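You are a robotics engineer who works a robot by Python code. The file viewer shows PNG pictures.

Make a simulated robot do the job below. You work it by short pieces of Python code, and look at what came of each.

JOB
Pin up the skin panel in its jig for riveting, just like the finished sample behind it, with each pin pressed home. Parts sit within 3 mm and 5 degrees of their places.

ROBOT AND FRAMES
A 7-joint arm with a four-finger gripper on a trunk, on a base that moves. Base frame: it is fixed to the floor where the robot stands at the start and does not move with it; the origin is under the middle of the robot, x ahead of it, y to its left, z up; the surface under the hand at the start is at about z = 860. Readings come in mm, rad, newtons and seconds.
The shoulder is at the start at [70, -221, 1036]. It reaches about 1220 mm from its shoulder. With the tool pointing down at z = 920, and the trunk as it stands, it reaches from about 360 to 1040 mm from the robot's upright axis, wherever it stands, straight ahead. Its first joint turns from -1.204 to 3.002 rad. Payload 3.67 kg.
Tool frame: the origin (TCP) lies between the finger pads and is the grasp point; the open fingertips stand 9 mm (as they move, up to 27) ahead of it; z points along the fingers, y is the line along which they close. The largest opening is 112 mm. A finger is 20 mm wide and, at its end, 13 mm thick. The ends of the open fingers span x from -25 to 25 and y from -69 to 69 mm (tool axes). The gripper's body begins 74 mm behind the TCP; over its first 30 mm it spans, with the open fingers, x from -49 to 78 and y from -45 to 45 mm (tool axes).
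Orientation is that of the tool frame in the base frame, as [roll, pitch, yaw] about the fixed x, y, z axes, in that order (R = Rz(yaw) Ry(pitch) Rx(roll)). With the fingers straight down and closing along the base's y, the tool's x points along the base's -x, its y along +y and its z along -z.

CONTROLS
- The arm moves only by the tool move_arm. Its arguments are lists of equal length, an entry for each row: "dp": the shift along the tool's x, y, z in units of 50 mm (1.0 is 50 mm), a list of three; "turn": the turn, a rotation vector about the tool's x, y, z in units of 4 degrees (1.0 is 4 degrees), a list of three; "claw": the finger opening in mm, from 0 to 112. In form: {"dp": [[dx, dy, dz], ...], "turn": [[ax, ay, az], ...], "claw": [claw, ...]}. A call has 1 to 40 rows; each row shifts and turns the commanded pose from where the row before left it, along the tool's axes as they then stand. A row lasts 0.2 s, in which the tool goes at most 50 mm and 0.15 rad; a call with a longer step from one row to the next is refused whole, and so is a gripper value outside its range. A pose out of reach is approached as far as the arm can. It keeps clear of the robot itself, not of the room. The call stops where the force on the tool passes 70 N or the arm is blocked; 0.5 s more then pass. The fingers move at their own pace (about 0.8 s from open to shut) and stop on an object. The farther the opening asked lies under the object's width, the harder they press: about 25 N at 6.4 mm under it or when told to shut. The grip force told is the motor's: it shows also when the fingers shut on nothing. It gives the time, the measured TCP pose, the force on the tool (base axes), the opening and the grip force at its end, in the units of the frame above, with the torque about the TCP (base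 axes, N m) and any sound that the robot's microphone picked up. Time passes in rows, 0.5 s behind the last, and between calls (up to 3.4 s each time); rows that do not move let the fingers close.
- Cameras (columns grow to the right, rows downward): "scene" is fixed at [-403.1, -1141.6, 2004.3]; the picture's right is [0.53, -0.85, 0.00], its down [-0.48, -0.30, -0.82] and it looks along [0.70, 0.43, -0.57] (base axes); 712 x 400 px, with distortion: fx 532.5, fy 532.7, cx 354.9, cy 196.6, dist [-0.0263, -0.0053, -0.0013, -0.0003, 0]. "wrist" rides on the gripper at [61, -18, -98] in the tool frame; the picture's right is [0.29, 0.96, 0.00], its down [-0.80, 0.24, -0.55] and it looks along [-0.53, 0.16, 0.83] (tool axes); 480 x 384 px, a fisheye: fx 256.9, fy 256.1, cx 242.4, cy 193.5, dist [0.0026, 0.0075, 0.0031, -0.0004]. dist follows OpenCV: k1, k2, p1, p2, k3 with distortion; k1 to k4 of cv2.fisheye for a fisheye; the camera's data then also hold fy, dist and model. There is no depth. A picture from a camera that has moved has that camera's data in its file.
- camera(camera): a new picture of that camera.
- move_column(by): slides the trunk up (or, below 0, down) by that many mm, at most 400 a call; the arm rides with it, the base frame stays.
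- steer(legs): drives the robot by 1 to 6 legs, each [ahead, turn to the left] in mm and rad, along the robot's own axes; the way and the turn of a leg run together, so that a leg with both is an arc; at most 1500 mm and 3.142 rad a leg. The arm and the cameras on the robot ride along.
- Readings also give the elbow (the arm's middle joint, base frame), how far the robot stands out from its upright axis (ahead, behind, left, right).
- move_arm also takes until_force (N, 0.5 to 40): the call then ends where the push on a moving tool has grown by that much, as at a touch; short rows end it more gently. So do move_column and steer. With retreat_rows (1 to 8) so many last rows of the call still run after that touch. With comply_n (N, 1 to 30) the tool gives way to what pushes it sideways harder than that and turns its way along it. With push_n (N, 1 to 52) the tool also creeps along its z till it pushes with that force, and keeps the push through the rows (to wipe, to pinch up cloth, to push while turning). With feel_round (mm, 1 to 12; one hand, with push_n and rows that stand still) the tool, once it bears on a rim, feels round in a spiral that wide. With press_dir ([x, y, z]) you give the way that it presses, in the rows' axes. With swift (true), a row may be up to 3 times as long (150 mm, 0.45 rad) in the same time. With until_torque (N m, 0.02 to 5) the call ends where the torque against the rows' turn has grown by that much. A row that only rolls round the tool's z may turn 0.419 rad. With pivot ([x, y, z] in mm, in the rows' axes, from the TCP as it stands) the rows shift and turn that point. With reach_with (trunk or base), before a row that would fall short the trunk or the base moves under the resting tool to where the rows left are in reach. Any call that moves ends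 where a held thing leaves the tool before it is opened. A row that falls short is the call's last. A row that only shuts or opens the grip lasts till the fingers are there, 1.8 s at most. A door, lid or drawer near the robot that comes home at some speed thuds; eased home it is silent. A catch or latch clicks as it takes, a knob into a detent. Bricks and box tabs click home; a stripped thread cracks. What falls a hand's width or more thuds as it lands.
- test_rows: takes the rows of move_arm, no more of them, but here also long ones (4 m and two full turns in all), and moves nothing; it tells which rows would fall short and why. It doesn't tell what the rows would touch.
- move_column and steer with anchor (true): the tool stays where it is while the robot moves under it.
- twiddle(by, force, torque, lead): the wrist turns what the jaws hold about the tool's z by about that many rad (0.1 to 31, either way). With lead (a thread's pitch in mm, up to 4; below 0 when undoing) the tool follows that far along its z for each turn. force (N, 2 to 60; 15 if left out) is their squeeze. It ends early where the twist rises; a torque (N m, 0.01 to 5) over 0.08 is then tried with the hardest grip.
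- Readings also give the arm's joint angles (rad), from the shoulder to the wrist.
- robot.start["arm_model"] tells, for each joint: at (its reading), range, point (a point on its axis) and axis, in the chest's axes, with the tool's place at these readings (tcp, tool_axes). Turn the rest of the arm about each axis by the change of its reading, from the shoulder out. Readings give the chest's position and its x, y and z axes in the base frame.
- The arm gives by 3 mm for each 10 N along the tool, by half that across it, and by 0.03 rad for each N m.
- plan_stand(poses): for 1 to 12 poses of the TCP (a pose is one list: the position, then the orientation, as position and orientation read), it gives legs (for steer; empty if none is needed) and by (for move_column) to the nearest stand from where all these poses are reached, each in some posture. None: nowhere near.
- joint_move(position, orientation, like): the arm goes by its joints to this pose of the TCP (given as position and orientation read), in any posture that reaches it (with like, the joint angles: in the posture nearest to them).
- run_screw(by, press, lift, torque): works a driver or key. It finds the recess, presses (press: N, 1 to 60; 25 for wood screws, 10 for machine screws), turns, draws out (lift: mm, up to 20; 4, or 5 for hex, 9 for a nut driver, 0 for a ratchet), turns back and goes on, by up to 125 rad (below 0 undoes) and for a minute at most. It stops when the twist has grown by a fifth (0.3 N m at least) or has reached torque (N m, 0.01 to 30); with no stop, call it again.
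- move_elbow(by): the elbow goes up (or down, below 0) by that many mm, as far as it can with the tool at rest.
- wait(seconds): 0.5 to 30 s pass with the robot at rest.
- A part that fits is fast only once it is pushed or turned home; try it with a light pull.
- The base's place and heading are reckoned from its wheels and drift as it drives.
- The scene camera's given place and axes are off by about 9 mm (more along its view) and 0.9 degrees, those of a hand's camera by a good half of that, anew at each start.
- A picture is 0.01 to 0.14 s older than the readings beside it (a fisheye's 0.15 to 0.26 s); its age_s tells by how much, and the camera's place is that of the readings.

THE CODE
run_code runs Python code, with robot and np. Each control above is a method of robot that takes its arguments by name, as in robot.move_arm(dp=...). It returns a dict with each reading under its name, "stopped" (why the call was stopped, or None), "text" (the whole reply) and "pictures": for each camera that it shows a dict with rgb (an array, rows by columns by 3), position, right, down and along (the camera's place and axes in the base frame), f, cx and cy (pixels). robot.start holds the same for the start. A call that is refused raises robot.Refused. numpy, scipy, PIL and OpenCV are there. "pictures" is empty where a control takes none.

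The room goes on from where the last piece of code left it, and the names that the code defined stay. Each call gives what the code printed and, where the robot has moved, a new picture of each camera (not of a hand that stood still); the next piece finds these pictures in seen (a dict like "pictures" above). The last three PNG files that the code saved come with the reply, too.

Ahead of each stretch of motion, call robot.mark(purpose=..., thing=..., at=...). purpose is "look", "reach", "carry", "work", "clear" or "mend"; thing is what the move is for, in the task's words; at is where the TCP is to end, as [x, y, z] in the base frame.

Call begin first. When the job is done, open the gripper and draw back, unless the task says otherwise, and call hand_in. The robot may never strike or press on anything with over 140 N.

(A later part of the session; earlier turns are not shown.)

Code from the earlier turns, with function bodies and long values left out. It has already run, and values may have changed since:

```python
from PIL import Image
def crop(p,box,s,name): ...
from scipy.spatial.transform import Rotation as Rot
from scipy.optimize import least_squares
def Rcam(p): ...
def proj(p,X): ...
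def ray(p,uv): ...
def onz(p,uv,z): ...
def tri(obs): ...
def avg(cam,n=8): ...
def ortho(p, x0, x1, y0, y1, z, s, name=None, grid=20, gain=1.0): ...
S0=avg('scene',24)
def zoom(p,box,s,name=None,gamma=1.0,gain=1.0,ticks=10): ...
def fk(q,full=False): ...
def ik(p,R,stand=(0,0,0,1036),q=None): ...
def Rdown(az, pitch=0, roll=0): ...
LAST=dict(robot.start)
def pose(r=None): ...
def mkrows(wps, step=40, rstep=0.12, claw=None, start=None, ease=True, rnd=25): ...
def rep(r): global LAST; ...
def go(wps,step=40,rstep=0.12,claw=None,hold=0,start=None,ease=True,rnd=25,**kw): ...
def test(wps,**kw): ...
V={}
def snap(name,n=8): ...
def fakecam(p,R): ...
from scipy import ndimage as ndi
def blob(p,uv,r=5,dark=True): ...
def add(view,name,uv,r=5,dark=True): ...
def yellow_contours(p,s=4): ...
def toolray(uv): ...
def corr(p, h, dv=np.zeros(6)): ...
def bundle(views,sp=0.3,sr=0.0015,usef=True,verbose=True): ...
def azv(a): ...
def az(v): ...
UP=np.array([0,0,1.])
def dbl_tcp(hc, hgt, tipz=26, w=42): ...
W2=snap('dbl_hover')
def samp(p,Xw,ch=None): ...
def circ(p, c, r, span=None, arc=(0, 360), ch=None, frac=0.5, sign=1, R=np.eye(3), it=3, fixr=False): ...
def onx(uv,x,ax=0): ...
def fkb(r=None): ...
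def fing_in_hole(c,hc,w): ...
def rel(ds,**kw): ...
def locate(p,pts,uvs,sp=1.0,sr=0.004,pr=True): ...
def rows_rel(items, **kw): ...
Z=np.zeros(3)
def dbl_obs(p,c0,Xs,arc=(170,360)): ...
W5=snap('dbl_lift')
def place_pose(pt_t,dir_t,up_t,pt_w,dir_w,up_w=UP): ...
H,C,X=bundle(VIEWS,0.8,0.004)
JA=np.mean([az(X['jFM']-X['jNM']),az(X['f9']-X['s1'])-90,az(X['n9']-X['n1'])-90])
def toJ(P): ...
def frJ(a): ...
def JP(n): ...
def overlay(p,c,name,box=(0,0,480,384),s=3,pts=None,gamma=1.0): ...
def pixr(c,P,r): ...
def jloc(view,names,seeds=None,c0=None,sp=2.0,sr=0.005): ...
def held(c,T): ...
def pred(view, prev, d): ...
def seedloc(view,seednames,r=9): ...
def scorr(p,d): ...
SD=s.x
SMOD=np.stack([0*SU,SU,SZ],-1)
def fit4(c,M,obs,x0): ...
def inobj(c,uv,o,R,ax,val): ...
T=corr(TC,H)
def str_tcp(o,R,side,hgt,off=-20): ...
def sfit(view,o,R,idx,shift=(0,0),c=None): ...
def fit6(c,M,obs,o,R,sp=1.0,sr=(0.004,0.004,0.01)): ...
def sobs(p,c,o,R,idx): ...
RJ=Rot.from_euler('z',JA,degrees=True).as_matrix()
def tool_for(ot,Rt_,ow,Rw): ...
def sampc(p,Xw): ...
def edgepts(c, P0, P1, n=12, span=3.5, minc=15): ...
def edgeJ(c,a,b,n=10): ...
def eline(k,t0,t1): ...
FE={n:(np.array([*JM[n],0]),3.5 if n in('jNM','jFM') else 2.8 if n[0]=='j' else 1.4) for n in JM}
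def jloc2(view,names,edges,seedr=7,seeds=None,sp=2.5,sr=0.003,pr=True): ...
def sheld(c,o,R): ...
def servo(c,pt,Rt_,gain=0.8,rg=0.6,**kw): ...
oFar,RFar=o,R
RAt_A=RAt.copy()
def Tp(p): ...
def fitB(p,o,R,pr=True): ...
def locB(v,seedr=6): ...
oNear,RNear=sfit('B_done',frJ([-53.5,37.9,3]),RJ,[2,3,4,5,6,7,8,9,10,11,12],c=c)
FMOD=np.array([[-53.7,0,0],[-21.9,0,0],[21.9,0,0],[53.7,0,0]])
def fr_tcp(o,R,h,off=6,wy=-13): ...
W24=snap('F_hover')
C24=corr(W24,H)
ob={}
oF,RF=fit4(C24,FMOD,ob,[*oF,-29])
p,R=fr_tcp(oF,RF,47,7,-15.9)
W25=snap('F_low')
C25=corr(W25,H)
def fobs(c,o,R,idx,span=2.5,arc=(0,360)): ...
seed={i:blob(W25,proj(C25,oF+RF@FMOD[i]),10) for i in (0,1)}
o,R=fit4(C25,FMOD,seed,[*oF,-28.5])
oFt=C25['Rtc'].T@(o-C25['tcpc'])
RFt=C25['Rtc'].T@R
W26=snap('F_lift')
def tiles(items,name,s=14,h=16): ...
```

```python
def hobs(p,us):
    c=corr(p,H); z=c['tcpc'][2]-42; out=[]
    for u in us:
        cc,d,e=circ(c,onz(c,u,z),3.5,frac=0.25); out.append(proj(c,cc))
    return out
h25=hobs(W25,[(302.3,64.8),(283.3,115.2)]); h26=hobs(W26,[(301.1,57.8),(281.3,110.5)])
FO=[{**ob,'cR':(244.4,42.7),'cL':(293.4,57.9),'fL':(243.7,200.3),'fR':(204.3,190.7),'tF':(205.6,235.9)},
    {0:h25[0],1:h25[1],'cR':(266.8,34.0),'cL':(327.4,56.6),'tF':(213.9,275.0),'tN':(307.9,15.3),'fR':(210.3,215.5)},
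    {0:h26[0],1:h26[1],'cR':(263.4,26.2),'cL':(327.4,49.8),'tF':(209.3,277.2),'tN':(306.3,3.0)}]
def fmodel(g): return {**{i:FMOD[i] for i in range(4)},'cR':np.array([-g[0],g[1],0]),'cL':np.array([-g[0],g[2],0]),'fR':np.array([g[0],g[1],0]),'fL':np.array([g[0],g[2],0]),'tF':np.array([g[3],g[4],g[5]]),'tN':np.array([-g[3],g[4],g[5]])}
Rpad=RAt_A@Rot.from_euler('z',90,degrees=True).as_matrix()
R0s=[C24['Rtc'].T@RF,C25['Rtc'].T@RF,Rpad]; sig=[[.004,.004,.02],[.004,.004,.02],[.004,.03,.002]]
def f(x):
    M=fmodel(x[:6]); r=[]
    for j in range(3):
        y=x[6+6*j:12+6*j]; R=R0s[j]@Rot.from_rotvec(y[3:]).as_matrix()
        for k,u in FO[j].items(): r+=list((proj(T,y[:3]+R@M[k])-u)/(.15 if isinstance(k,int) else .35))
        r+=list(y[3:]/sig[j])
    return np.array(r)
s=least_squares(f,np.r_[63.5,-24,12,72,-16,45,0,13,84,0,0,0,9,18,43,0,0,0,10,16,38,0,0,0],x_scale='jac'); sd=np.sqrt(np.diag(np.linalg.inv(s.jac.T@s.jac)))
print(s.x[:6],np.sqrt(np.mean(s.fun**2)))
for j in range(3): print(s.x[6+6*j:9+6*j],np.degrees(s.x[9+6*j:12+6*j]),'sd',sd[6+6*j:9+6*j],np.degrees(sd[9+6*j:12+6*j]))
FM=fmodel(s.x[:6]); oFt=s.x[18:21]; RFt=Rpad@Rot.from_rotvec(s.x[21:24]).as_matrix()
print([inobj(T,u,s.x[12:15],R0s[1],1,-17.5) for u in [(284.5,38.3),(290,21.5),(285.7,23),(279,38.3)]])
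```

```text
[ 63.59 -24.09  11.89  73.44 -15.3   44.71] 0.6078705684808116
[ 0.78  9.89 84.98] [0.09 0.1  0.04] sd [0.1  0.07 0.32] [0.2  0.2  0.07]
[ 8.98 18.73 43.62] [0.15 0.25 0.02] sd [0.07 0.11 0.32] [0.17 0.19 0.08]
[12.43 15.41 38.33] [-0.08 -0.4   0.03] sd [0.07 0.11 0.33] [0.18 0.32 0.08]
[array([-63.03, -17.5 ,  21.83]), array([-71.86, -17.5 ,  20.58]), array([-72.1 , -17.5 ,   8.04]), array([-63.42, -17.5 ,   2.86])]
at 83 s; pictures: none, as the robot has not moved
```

```python
pF,RFp=tool_for(oFt,RFt,frJ([0,0,9]),RJ); print(pF,toJ(pose()[0]))
wp=[(frJ([150,-215,92]),RFp),(pF+UP*44,RFp),(pF+UP*25,RFp)]
test(wp,step=35)
go(wp,step=35,rnd=18,hold=1)
W27=snap('F_over')
overlay(W27,corr(W27,H),'a.png',pts={n:frJ(FE[n][0]) for n in FE if n[0] in 'FNd'})
```

```text
[ 725.01 -330.59  940.98] [ 341.   -263.07   41.71]
15 every row is in reach
t 86.8 p [725.3, -331.7, 966.4] o [3.14, -0.001, 2.782] F [-0.6, 1.4, -1.5] T [-0.01, 0.02, 0.02] w 3.4 g 21.6 stop None 
  q [2.361, -0.143, -1.332, 2.222, 0.939, -1.073, -0.956] ["joints allow a turn about the tool's z of: [4.189, -2.793]"]
at 87 s; pictures: scene, wrist, a.png
```

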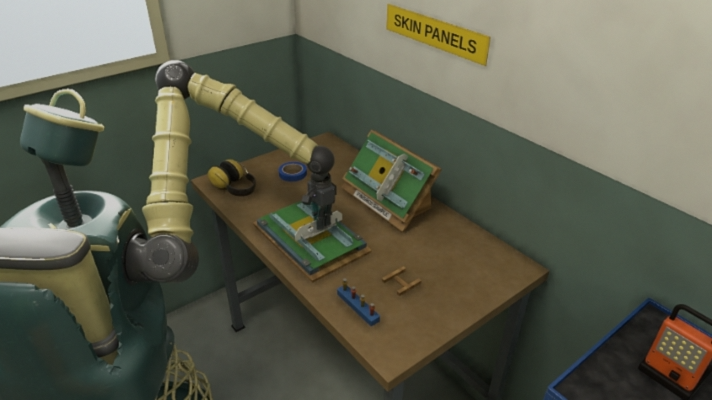

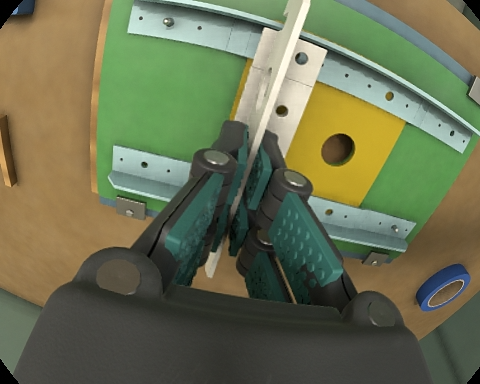

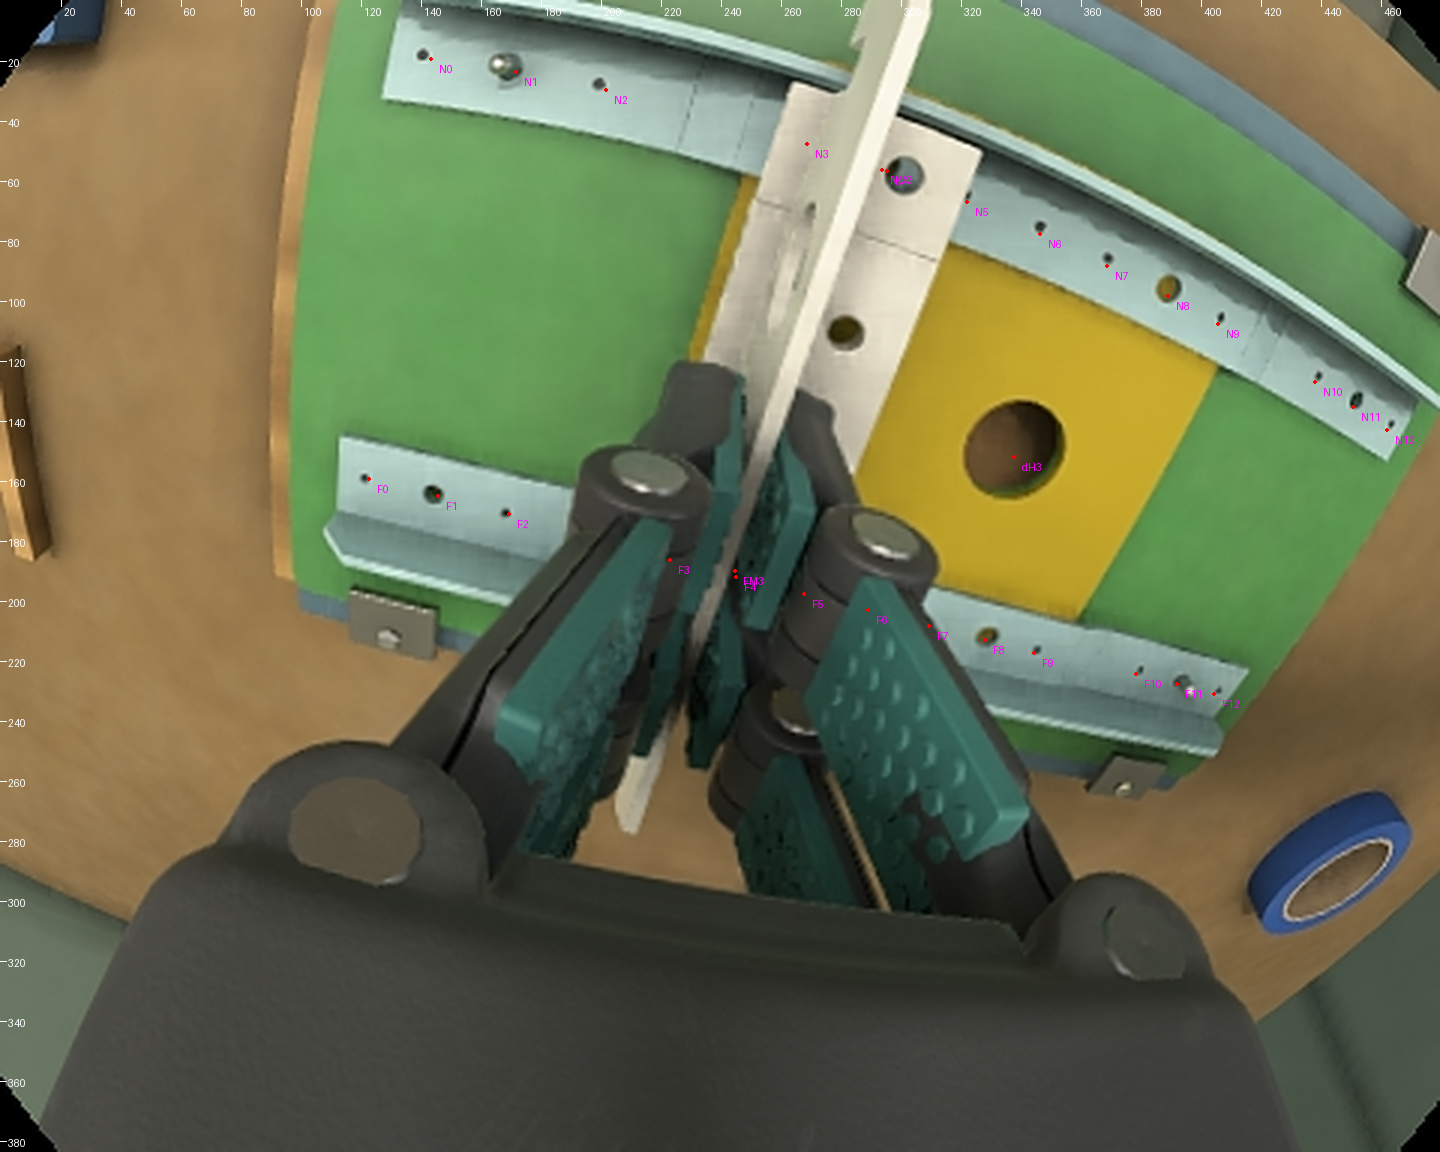

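```python
NF=['N0','N2','N6','N7','N9','N10','N12','F0','F1','F2','F9','F10']; EF=[('sR',-30,80),('sL',-30,35),('dL',-30,35),('sN',40,120)]
def locF(v,seedr=6):
    c=jloc2(v,NF,EF,seeds={n:blob(V[v],proj(corr(V[v],H),frJ(FE[n][0])),8) for n in ('N2','N7','F1','F2','F9')})
    cc,d,e=circ(c,frJ(FE['dH3'][0]),14,frac=0.35); print('  big hole',toJ(cc),d,e); return c
def fheld(c): return held(c,{i:oFt+RFt@FMOD[i] for i in range(4)})
c=locF('F_over'); print(fheld(c)); print(np.array(hobs(W27,h26))-h26)
o,R=sfit('F_over',oNear,RNear,[0,2,6,7,9,10,12],c=c); print('near',[toJ(o+R@SMOD[i]) for i in (1,4,11)])
o,R=sfit('F_over',oFar,RFar,[0,1,2,9,10],c=c); print('far',[toJ(o+R@SMOD[i]) for i in (1,4,11)])
servo(c,pF+UP*16.5,RFp,gain=0.85,rg=0.8,step=2.2,until_force=3)
snap('F_over2'); c=locF('F_over2'); print(fheld(c))
```

```text
loc [ 725.27 -332.02  964.8 ] d [ 1.28  0.59 -1.49] [-0.07 -0.17 -0.38] pts [0.15 0.11 0.08 0.08 0.13 0.07 0.01 0.05 0.28 0.17 0.08 0.33] edges [('sR', 12, 0.04, -0.05), ('sL', 12, 0.09, -0.15), ('dL', 12, 0.02, 0.02), ('sN', 12, 0.18, -0.39)]
  big hole [-0.11 57.55  3.  ] 27.82 0.05
{0: array([-52.79,  -0.89,  32.69]), 1: array([-20.99,  -1.04,  32.76]), 2: array([22.81, -1.24, 32.87]), 3: array([54.61, -1.39, 32.95])}
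[[0.11 0.08]
 [0.06 0.02]]
[ 681.66 -256.95  896.72  -20.45] [0.13 0.13 0.02 0.08 0.08 0.04 0.04]
[ 681.66 -256.95  896.72  -20.45] [0.13 0.13 0.02 0.08 0.08 0.04 0.04]
near [array([-53.53, -81.17,   3.03]), array([-53.87,   0.23,   6.03]), array([-54.54, 157.53,   3.03])]
[ 782.3  -295.35  896.82  -20.83] [0.12 0.21 0.2  0.11 0.12]
[ 782.3  -295.35  896.82  -20.83] [0.12 0.21 0.2  0.11 0.12]
far [array([ 53.38, -81.53,   3.13]), array([53.59, -0.13,  6.13]), array([ 53.98, 157.17,   3.13])]
t 88.0 p [723.6, -329.8, 959.7] o [3.14, 0.0, 2.791] F [0.6, 0.4, -1.6] T [0.0, -0.02, 0.0] w 3.4 g 21.7 stop None 
  q [2.361, -0.141, -1.319, 2.229, 0.948, -1.058, -0.967] ["joints allow a turn about the tool's z of: [4.189, -2.793]"]
loc [ 724.52 -331.33  960.88] d [0.23 0.48 0.87] [ 0.14 -0.1  -0.37] pts [0.21 0.13 0.07 0.14 0.16 0.1  0.11 0.06 0.42 0.24 0.2  0.38] edges [('sR', 12, 0.07, -0.03), ('sL', 12, 0.06, -0.14), ('dL', 12, 0.02, 0.02), ('sN', 12, 0.13, -0.33)]
  big hole [-0.11 57.52  3.  ] 27.72 0.06
{0: array([-53.85,  -1.05,  28.75]), 1: array([-22.05,  -0.92,  28.84]), 2: array([21.75, -0.76, 28.96]), 3: array([53.55, -0.64, 29.04])}
at 88 s; pictures: scene, wrist
```

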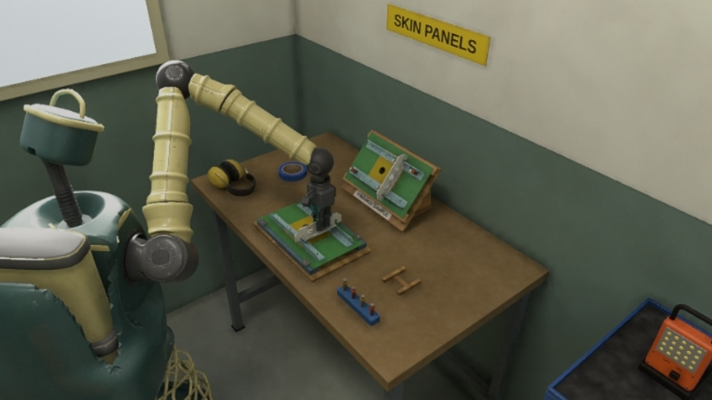

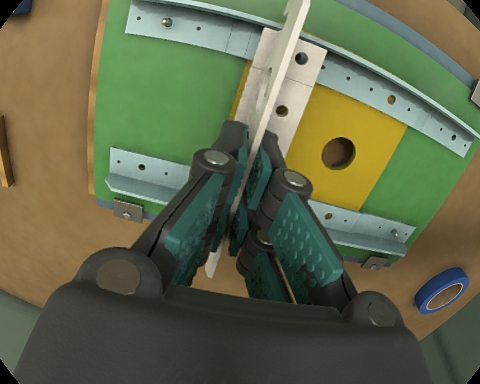

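```python
servo(c,pF+UP*13.5,RFp,gain=0.9,rg=0.6,step=2,until_force=3)
snap('F_over3'); c=locF('F_over3'); hh=fheld(c); print(hh)
if max(np.hypot(*(hh[i]-FMOD[i])[:2]) for i in (1,2))<1.0:
    servo(c,pF-UP*3.5,RFp,gain=0.7,rg=0.5,step=1.8,until_force=5)
    snap('F_set'); c=locF('F_set'); print(fheld(c))
    zoom(V['F_set'],(220,10,350,140),8,'a.png')
```

```text
t 89.3 p [723.8, -329.0, 952.9] o [3.138, 0.0, 2.791] F [-1.1, 0.8, -0.6] T [-0.01, -0.02, -0.02] w 3.4 g 21.7 stop None 
  q [2.36, -0.136, -1.309, 2.236, 0.956, -1.045, -0.972] ["joints allow a turn about the tool's z of: [4.189, -2.793]"]
loc [ 724.94 -329.99  953.44] d [ 1.35 -0.27 -0.26] [-0.06 -0.06 -0.32] pts [0.17 0.11 0.09 0.04 0.22 0.08 0.17 0.18 0.37 0.16 0.2  0.29] edges [('sR', 12, 0.07, 0.01), ('sL', 12, 0.07, -0.14), ('dL', 12, 0.03, 0.02), ('sN', 12, 0.16, -0.35)]
  big hole [-0.12 57.58  3.  ] 27.78 0.06
{0: array([-53.95,   0.36,  21.36]), 1: array([-22.15,   0.48,  21.42]), 2: array([21.65,  0.63, 21.52]), 3: array([53.45,  0.75, 21.58])}
t 91.6 p [723.2, -330.0, 940.9] o [-3.137, -0.009, 2.785] F [0.4, 0.9, -0.5] T [0.04, 0.03, 0.03] w 3.4 g 21.3 stop stopped in row 9: the force on the tool changed by as much as was asked; the commanded pose now lies on the row's line, as far along as the tool got 
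  q [2.342, -0.124, -1.295, 2.238, 0.974, -1.03, -0.972] ["joints allow a turn about the tool's z of: [4.189, -2.793]", "stopped in row 9: the force on the tool changed by as much as was asked; the commanded pose now lies on the row's line, as far along as the tool got"]
loc [ 725.06 -330.83  940.42] d [ 2.11 -0.12 -0.04] [-0.02 -0.11 -0.38] pts [0.2  0.07 0.08 0.04 0.12 0.06 1.81 0.2  0.29 0.21 0.24 0.31] edges [('sR', 12, 0.06, 0.03), ('sL', 11, 0.06, -0.31), ('dL', 12, 0.02, -0.01), ('sN', 12, 0.15, -0.35)]
  big hole [-0.13 57.58  3.  ] 27.75 0.06
{0: array([-53.73,  -0.15,   8.75]), 1: array([-21.93,  -0.26,   8.57]), 2: array([21.87, -0.42,  8.33]), 3: array([53.67, -0.54,  8.15])}
at 92 s; pictures: scene, wrist, a.png
```

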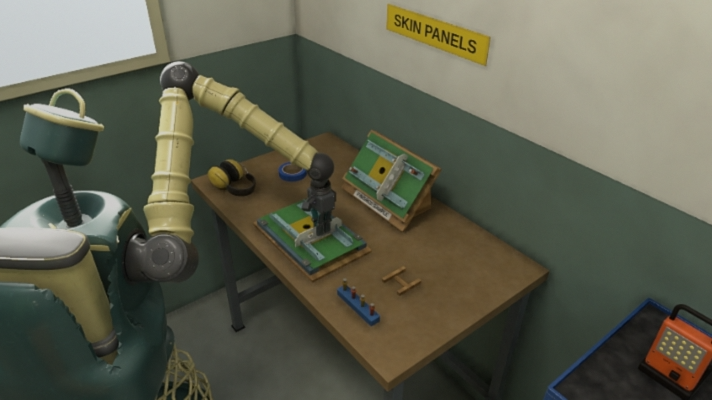

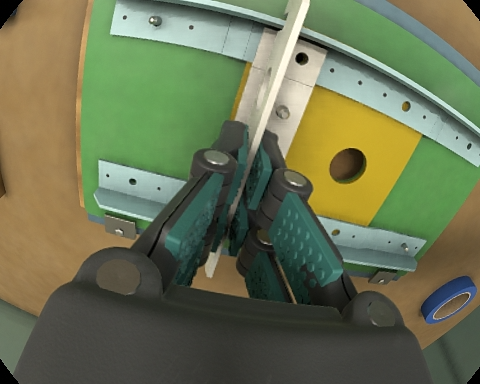

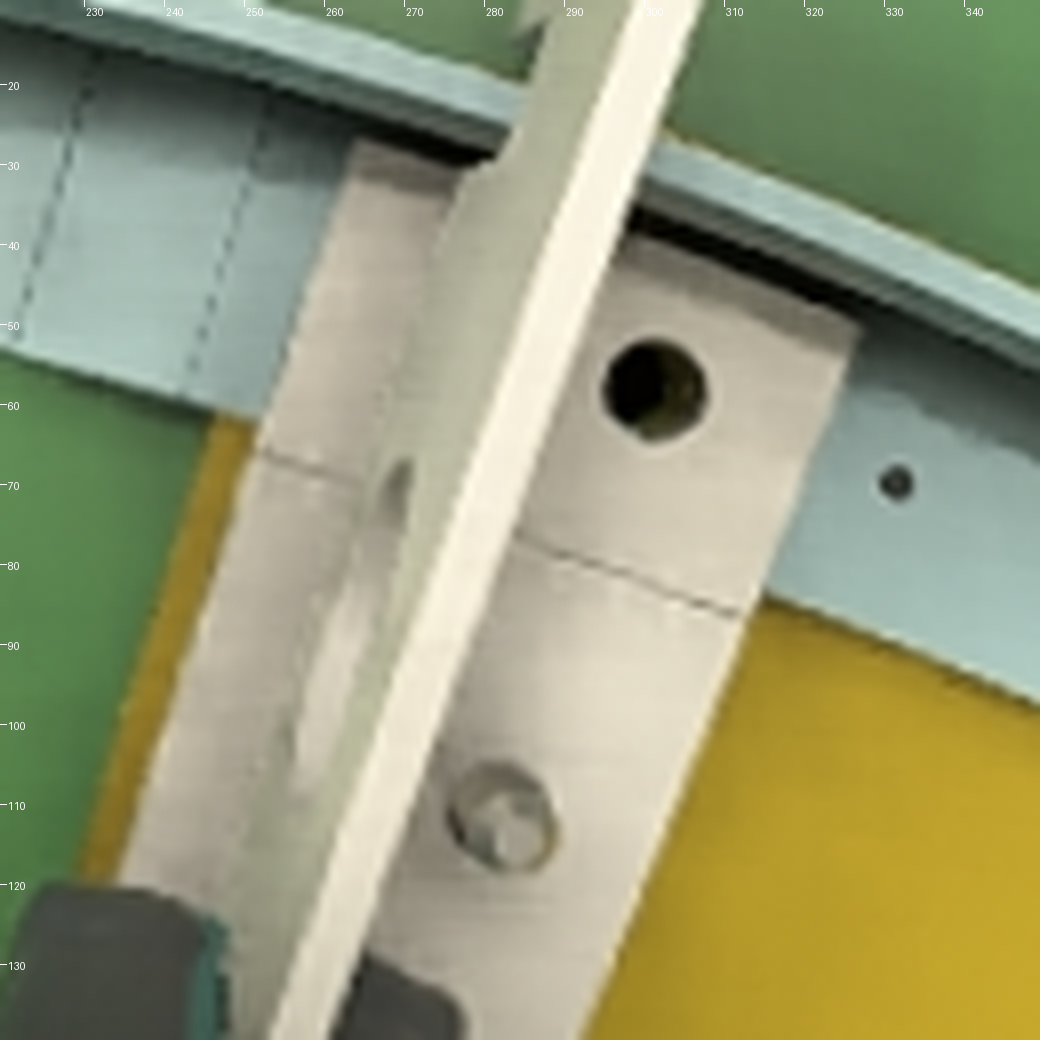

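```python
robot.mark(purpose='clear',thing='frame',at=(pose()[0]+UP*55).tolist())
rows_rel([(Z,14),(UP*6,16),(UP*17,22),(UP*20,30),(UP*12,36)])
W28=snap('F_done'); c=locF('F_done')
for i in (0,3):
    cc,d,e=circ(c,frJ(FMOD[i]+[0,0,9]),3.6,frac=0.25); print(toJ(cc),d,e)
zoom(W28,(0,0,480,384),3,'a.png',ticks=20)
zoom(W2,(340,100,480,275),6,'b.png',0.8,1.1)
zoom(W5,(340,100,480,275),6,'c.png',0.8,1.1)
```

```text
t 93.4 p [723.3, -331.5, 996.5] o [-3.139, -0.007, 2.785] F [0.4, 0.7, -0.7] T [0.04, 0.0, -0.01] w 35.5 g 0.0 stop None 
  q [2.379, -0.168, -1.365, 2.201, 0.887, -1.117, -0.925] ["joints allow a turn about the tool's z of: [4.189, -2.793]"]
Traceback (most recent call last):
  File "code65", line 4, in locF
    c=jloc2(v,NF,EF,seeds={n:blob(V[v],proj(corr(V[v],H),frJ(FE[n][0])),8) for n in ('N2','N7','F1','F2','F9')})
  File "code42", line 20, in jloc2
    s=least_squares(lambda d:np.concatenate(parts(d)),np.zeros(6+len(E)),x_scale=[1,1,1,.01,.01,.01]+[1]*len(E))
  File "code42", line 20, in <lambda>
    s=least_squares(lambda d:np.concatenate(parts(d)),np.zeros(6+len(E)),x_scale=[1,1,1,.01,.01,.01]+[1]*len(E))
                                            ~~~~~^^^
  File "code42", line 18, in parts
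    ax,val,z,sl=EDG[e[0]]; q=toJ(onz(cc,ep,JO[2]+z)); r.append((q[:,ax]-val-sl*q[:,1-ax]-d[6+j])/0.25)
                                                                ~^^^^^^
IndexError: too many indices for array: array is 1-dimensional, but 2 were indexed
at 93 s; pictures: scene, wrist
```

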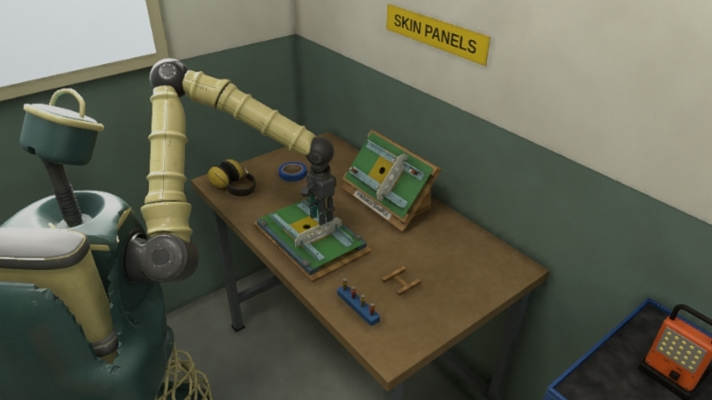

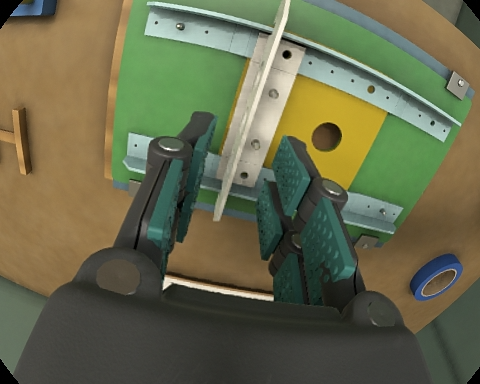

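```python
c=jloc2('F_done',['N0','N2','N5','N6','N7','N9','N10','N12','F0','F10','F12'],[('sR',-30,70),('sL',-30,35),('dL',-30,30),('sN',40,120)],seeds={'N0':blob(W28,(156,22),5),'N2':blob(W28,(206,32),5),'N7':blob(W28,(352,81),5),'F0':blob(W28,(135,146),5),'N10':blob(W28,(418,116),5)})
for i in (0,3):
    cc,d,e=circ(c,frJ(FMOD[i]+[0,0,9]),3.6,frac=0.25); print(toJ(cc),d,e)
zoom(W28,(0,0,480,384),3,'a.png',ticks=20)
zoom(W2,(340,100,480,275),6,'b.png',0.8,1.1)
zoom(W5,(340,100,480,275),6,'c.png',0.8,1.1)
```

```text
loc [ 724.19 -331.96  995.65] d [1.16 1.31 0.3 ] [ 0.08 -0.14 -0.38] pts [0.04 0.16 0.05 0.09 0.06 0.07 0.12 0.18 0.16 0.22 0.06] edges [('sR', 12, 0.1, -0.08), ('sL', 12, 0.05, -0.11), ('dL', 12, 0.03, -0.01), ('sN', 12, 0.12, -0.38)]
[-53.83  -0.14   9.  ] 7.33 0.03
[53.47 -0.76  9.  ] 7.67 0.06
at 93 s; pictures: a.png, b.png, c.png
```

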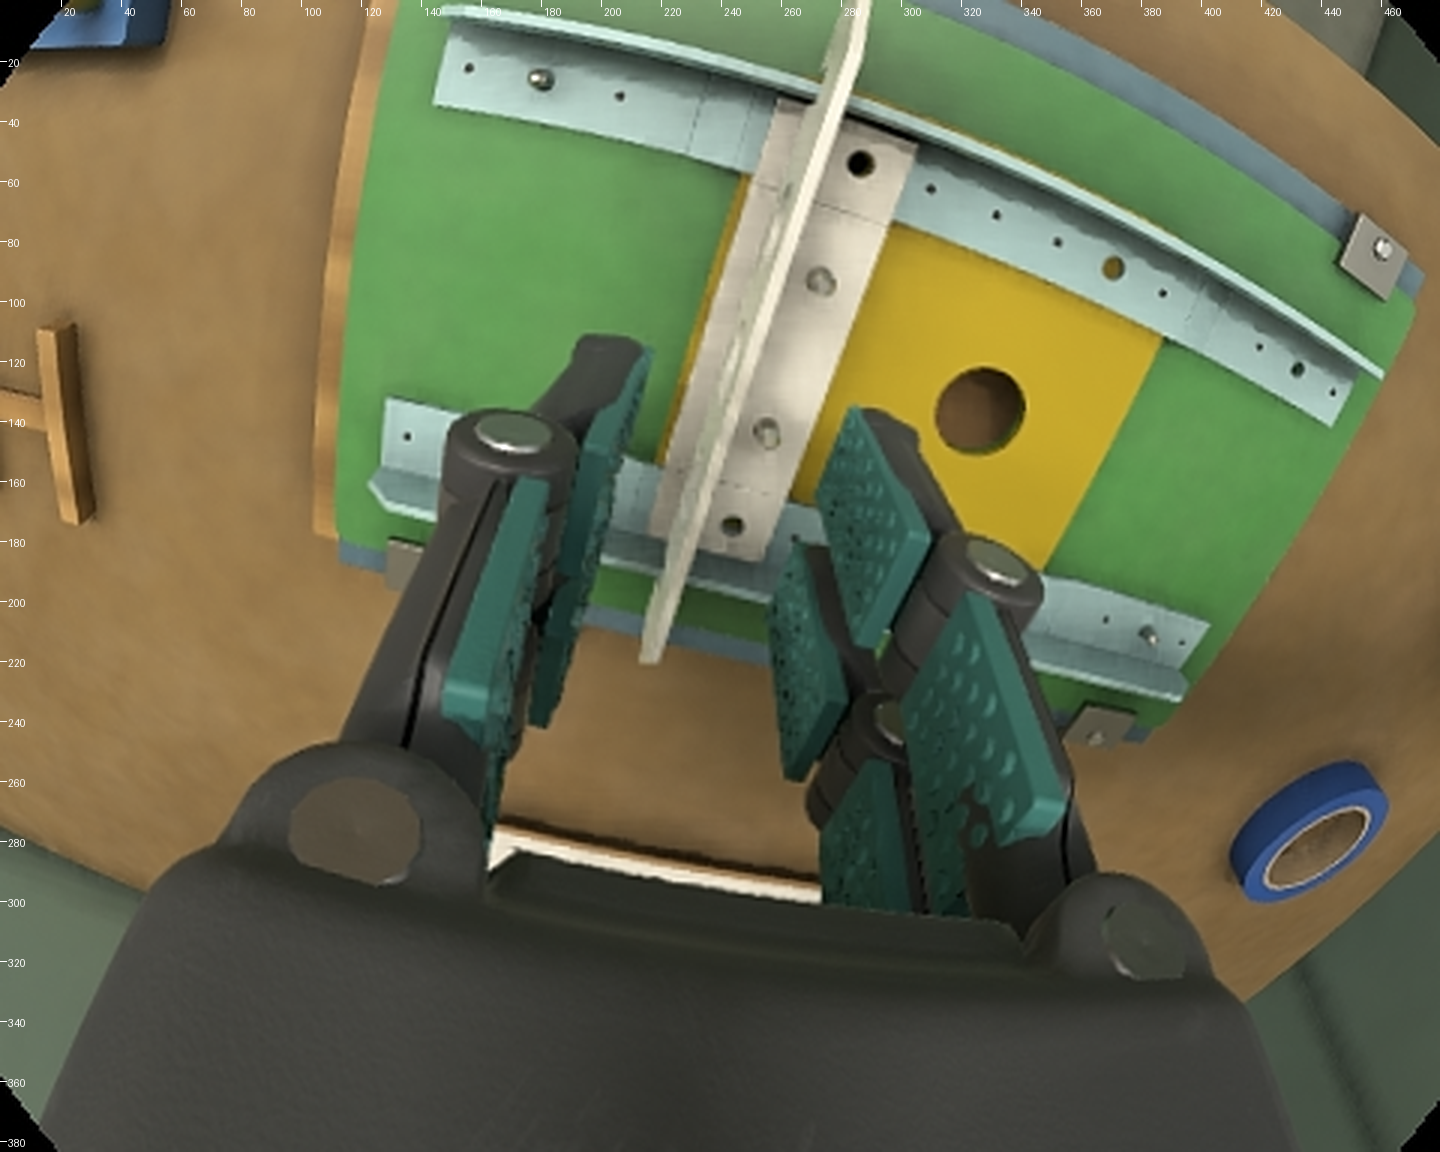

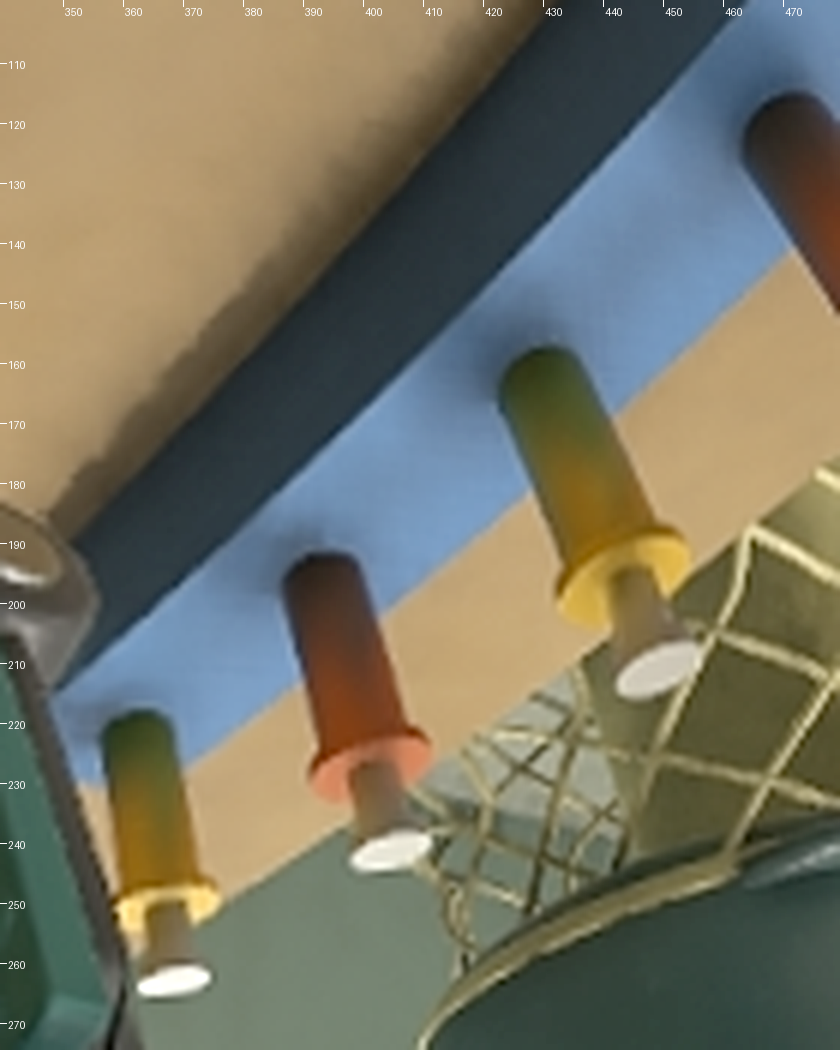

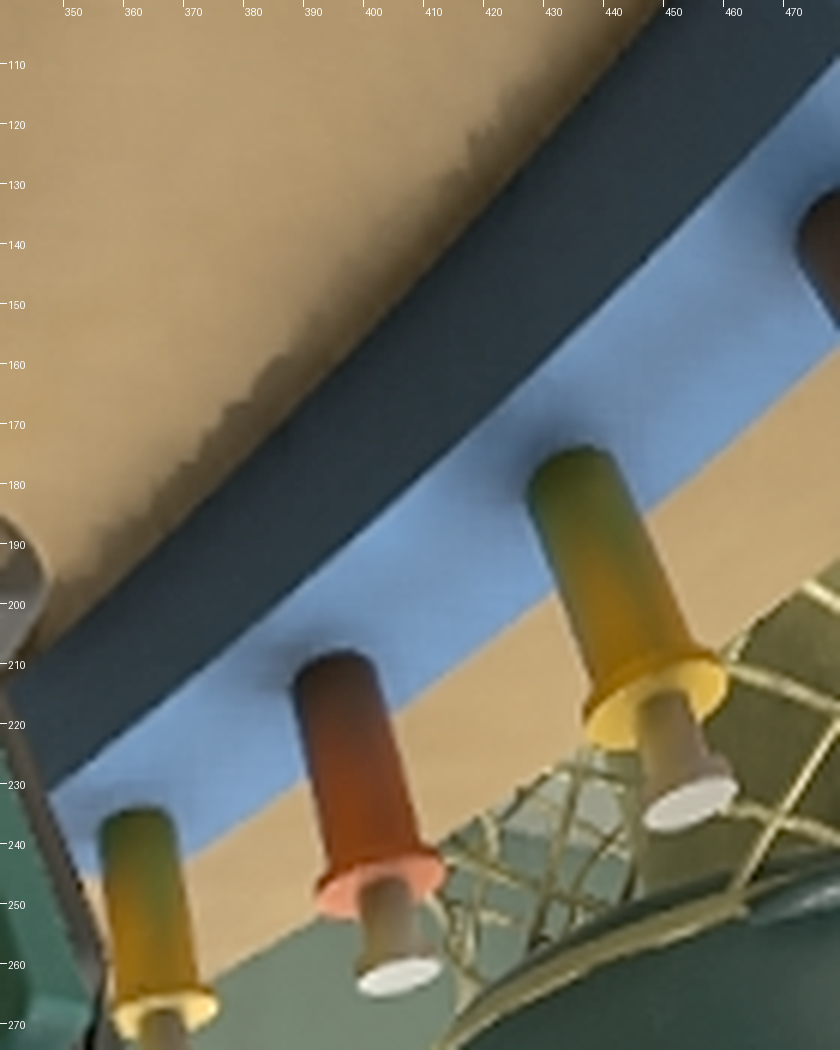

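```python
C2=C['dbl_hover']; SC0=scorr(S0,SD)
PIN=[]
for a,b in [((368.5,262.8),(344.2,279.0)),((404.6,240.8),(353.0,287.1)),((449.3,211.0),(362.1,295.5))]:
    P,e=tri([(C2,a),(SC0,b)]); print(P,e); PIN.append(P)
PIN.append(onz(SC0,(371.5,304.2),PIN[2][2])); print(PIN[3],[toJ(P) for P in PIN])
def axial(c,uv,P):
    r=ray(c,uv)[0]; o=c['position']; t=((P-o)[:2]@r[:2])/(r[:2]@r[:2]); Q=o+r*t; n=np.array([-r[1],r[0]]); n/=np.linalg.norm(n)
    return round(float((Q-P)[:2]@n),1),round(float(Q[2]-P[2]),1)
print('brass',[axial(C2,u,PIN[2]) for u in [(442.2,214.6),(456.4,207.5),(441.5,202),(449.3,197.5),(433,201.8),(454.7,192),(432,199.5),(453.8,189.5),(432.3,193),(447.7,186),(422.7,165.5),(435.8,159)]])
print('copper',[axial(C2,u,PIN[1]) for u in [(398,243),(411.4,238.8),(391.2,230.5),(411.3,224.3),(392.3,223),(406.8,219),(386.8,197.5),(399.5,193.5)]])
print(onz(SC0,[(336.8,294),(370.7,325.5),(379.3,320.5)],860))
for i in range(4):
  for a in (69,45):
    R=Rdown(a); print(i,a,end=' '); test([(PIN[i]+UP*40-R@[15,0,0],R)],step=45)
```

```text
[ 565.85 -518.23  921.77] [array([-0.2,  0.3]), array([0. , 0.1])]
[ 550.88 -557.51  921.53] [array([-0.2,  0.3]), array([0. , 0.1])]
[ 535.71 -596.76  921.66] [array([-0. ,  0.1]), array([0., 0.])]
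[ 520.43 -636.    921.66] [array([ -70.06, -247.22,   28.08]), array([ -70.18, -289.25,   27.84]), array([ -70.51, -331.33,   27.97]), array([ -70.95, -373.44,   27.97])]
brass [(-5.2, 0.3), (5.2, -0.1), (-2.7, -8.1), (3.3, -8.7), (-8.1, -10.7), (8.1, -10.4), (-8.2, -12.5), (8.2, -12.3), (-6.5, -17.0), (5.3, -16.8), (-5.3, -40.7), (5.7, -40.5)]
copper [(-5.0, 0.1), (5.4, -0.2), (-8.0, -11.0), (8.1, -11.2), (-5.9, -16.9), (5.8, -16.6), (-5.1, -40.2), (5.9, -40.0)]
[[ 555.19 -498.43  860.  ]
 [ 500.99 -646.32  860.  ]
 [ 529.85 -657.85  860.  ]]
0 69 15 every row is in reach
0 45 11 every row is in reach
1 69 15 every row is in reach
1 45 11 every row is in reach
2 69 15 every row is in reach
2 45 11 every row is in reach
3 69 15 every row is in reach
3 45 11 every row is in reach
at 93 s; pictures: scene, wrist
```

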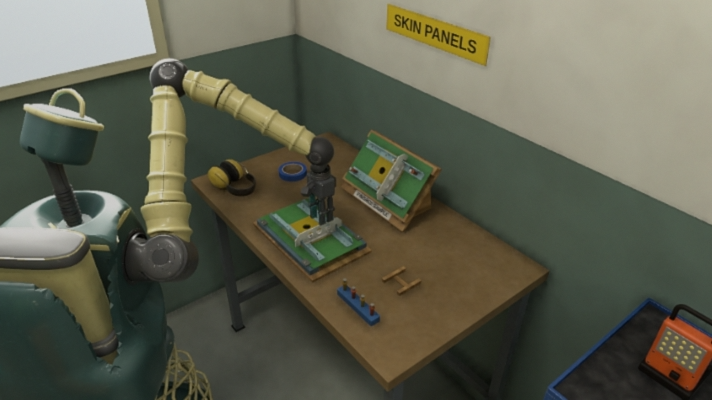

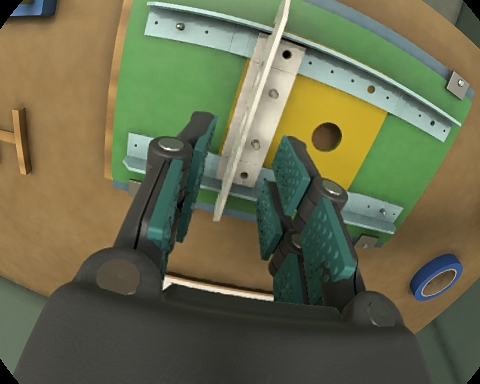

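```python
RP=Rdown(JA+90); PX=15.5
def pin_tcp(top,R,dz): return top-R@np.array([PX,0,0])+UP*dz
p=pin_tcp(PIN[0],RP,32)
wp=[(p+UP*35,RP,32),(p,RP,32)]
test(wp,step=40)
robot.mark(purpose='reach',thing='first brass pin',at=pin_tcp(PIN[0],RP,6).tolist())
go(wp,step=40,hold=1)
W29=snap('P0_hover'); C29=corr(W29,H)
overlay(W29,C29,'a.png',pts={**{str(i):PIN[i] for i in range(4)},**{'b%d'%i:PIN[i]-UP*40.4 for i in range(4)}})
```

```text
15 every row is in reach
t 97.0 p [571.6, -504.0, 952.5] o [-3.138, -0.001, -1.931] F [0.6, 0.3, -0.3] T [-0.03, -0.06, -0.02] w 32.4 g 0.2 stop None 
  q [2.827, 0.19, -1.492, 2.269, 0.473, -0.71, -2.571] ["joints allow a turn about the tool's z of: [6.283, -0.524]"]
at 97 s; pictures: scene, wrist, a.png
```

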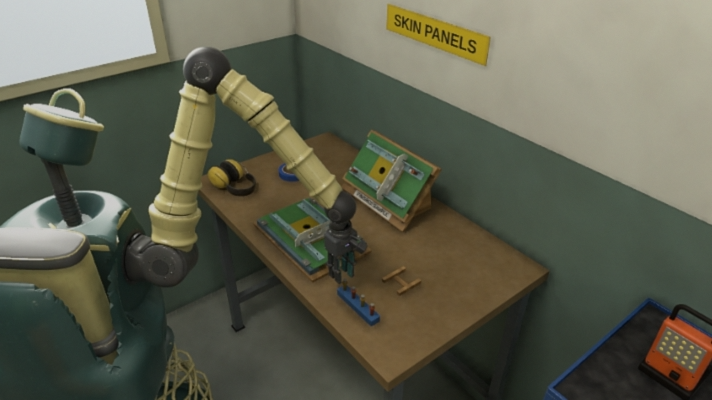

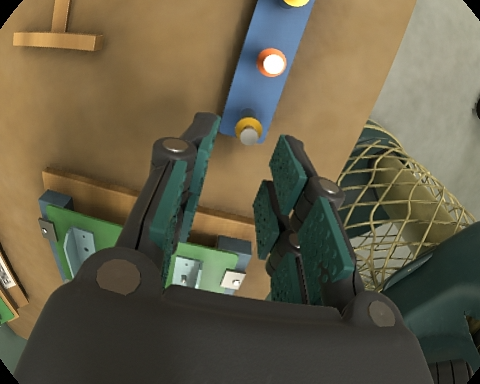

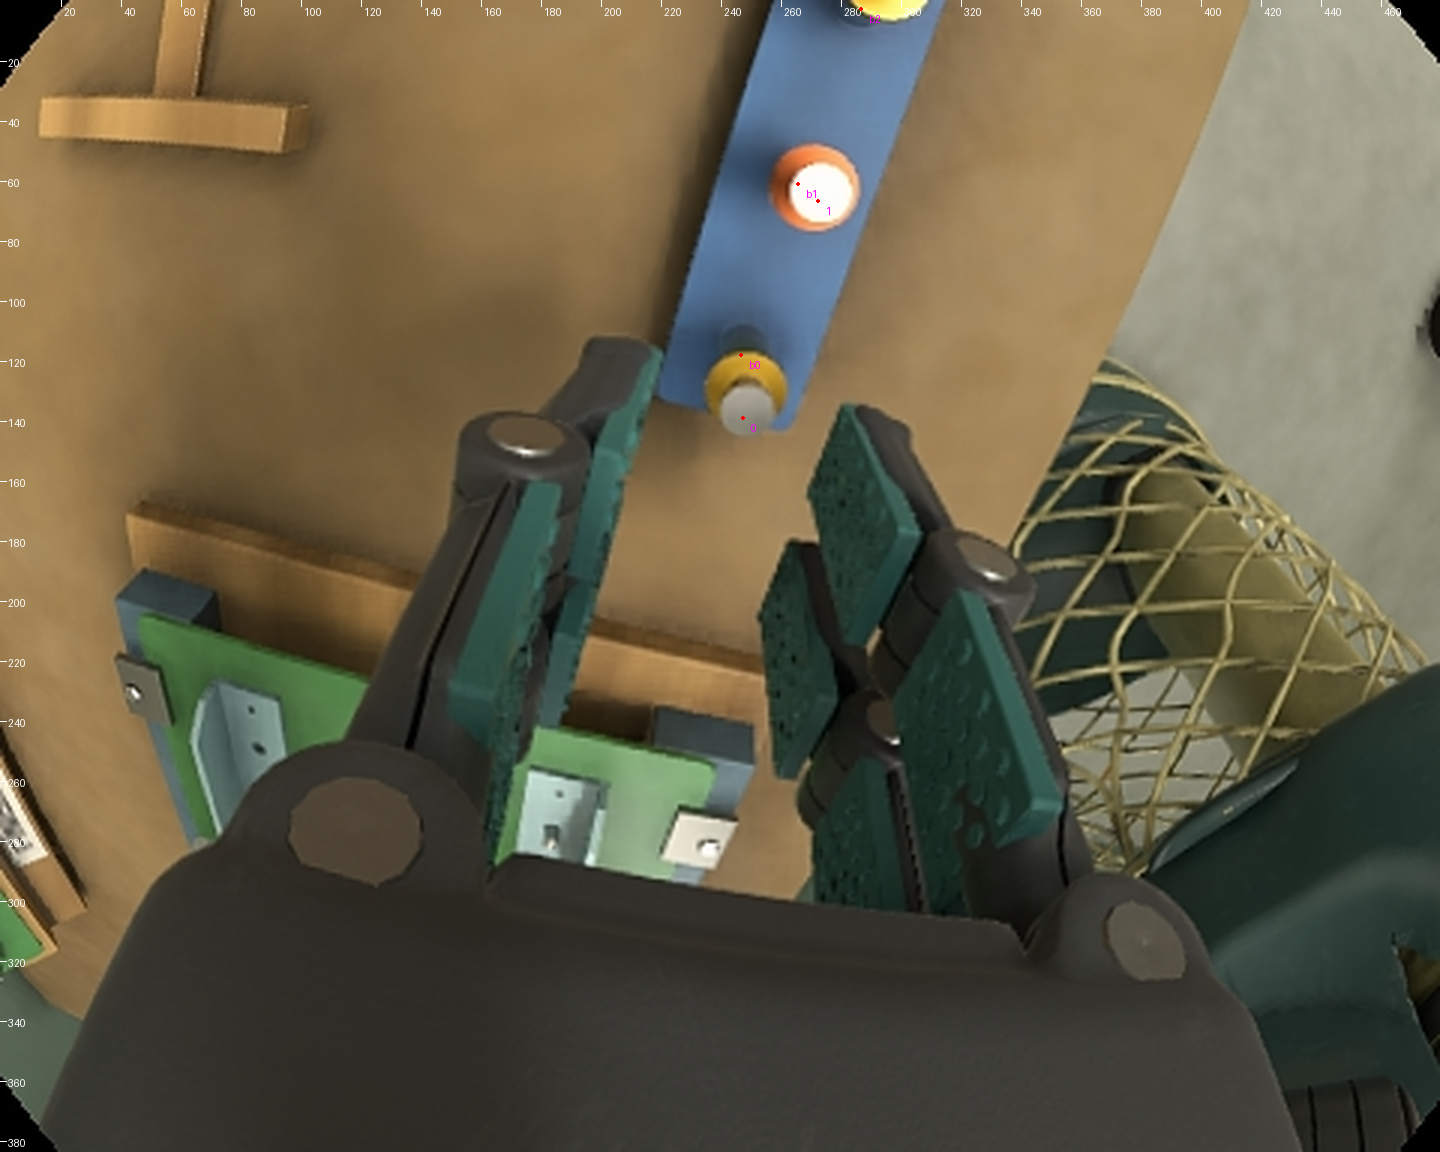

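```python
def circg(c,P,r,span=1.8,R=np.eye(3),arc=(0,360),it=3,fixr=False,raw=False):
    P=np.array(P,float); r0=r
    for k in range(it):
        an=np.radians(np.linspace(arc[0],arc[1],48,endpoint=False)); D=np.stack([np.cos(an),np.sin(an),0*an],-1)
        sp_=span if k==0 else min(span,1.0); rs=np.linspace(r-sp_,r+sp_,41)
        g=sampc(c,P+(D@R.T)[:,None,:]*rs[None,:,None]); gr=np.linalg.norm(ndi.gaussian_filter1d(g,0.25/(rs[1]-rs[0]),axis=1,order=1,mode='nearest'),axis=2)
        i=gr.argmax(1); ok=(i>1)&(i<39); pts=D[ok,:2]*rs[i[ok]][:,None]
        s=least_squares(lambda x:np.linalg.norm(pts-x[:2],axis=1)-(r0 if fixr else x[2]),[0,0,r],loss='cauchy',f_scale=0.15)
        W=P+np.c_[pts,np.zeros(len(pts))]@R.T
        P=P+R@np.r_[s.x[:2],0]; r=s.x[2]
    if raw: return proj(c,W[abs(s.fun)<0.3])
    return P,round(2*r,2),round(float(np.median(abs(s.fun))),2)
def rackloc(view,seeds):
    p=V[view]; c=corr(p,H); uv=[]
    for i,u in seeds.items():
        cc,d,e=circg(c,onz(c,u,921.7),5.2); print('  button',i,cc,d,e); uv.append(proj(c,cc))
    c=locate(p,[PIN[i] for i in seeds],uv,2.5,0.003); C[view]=c; return c
for P in PIN: P[2]=921.7
c=rackloc('P0_hover',{0:(248.5,136),1:(273.1,63.4)})
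print([circg(c,PIN[i]-UP*10.7,8.15) for i in (0,1)])
p=pin_tcp(PIN[0],RP,6.5)
go([(p+UP*14,RP,30),(p,RP,26)],step=8,rnd=3,start=(c['tcpc'],c['Rtc']))
W30=snap('P0_low'); C30=corr(W30,H)
overlay(W30,C30,'a.png',(180,30,330,200),6,pts={**{str(i):PIN[i] for i in range(4)},**{'b%d'%i:PIN[i]-UP*40.4 for i in range(4)}})
```

```text
button 0 [ 564.9  -519.51  921.7 ] 10.06 0.09
  button 1 [ 550.2  -558.95  921.7 ] 10.34 0.05
loc [ 572.82 -503.46  952.76] d [ 0.88  1.37 -0.13] [-0.01  0.   -0.13] res [0.21 0.19]
[(array([ 565.82, -518.2 ,  911.  ]), np.float64(16.17), 0.09), (array([ 550.99, -557.59,  911.  ]), np.float64(16.13), 0.05)]
t 98.4 p [571.0, -503.1, 929.9] o [3.134, 0.0, -1.931] F [0.7, 0.8, -0.1] T [-0.02, 0.0, 0.01] w 26.1 g 0.0 stop None 
  q [2.822, 0.229, -1.475, 2.281, 0.483, -0.668, -2.578] ["joints allow a turn about the tool's z of: [6.283, -0.524]"]
at 98 s; pictures: scene, wrist, a.png
```

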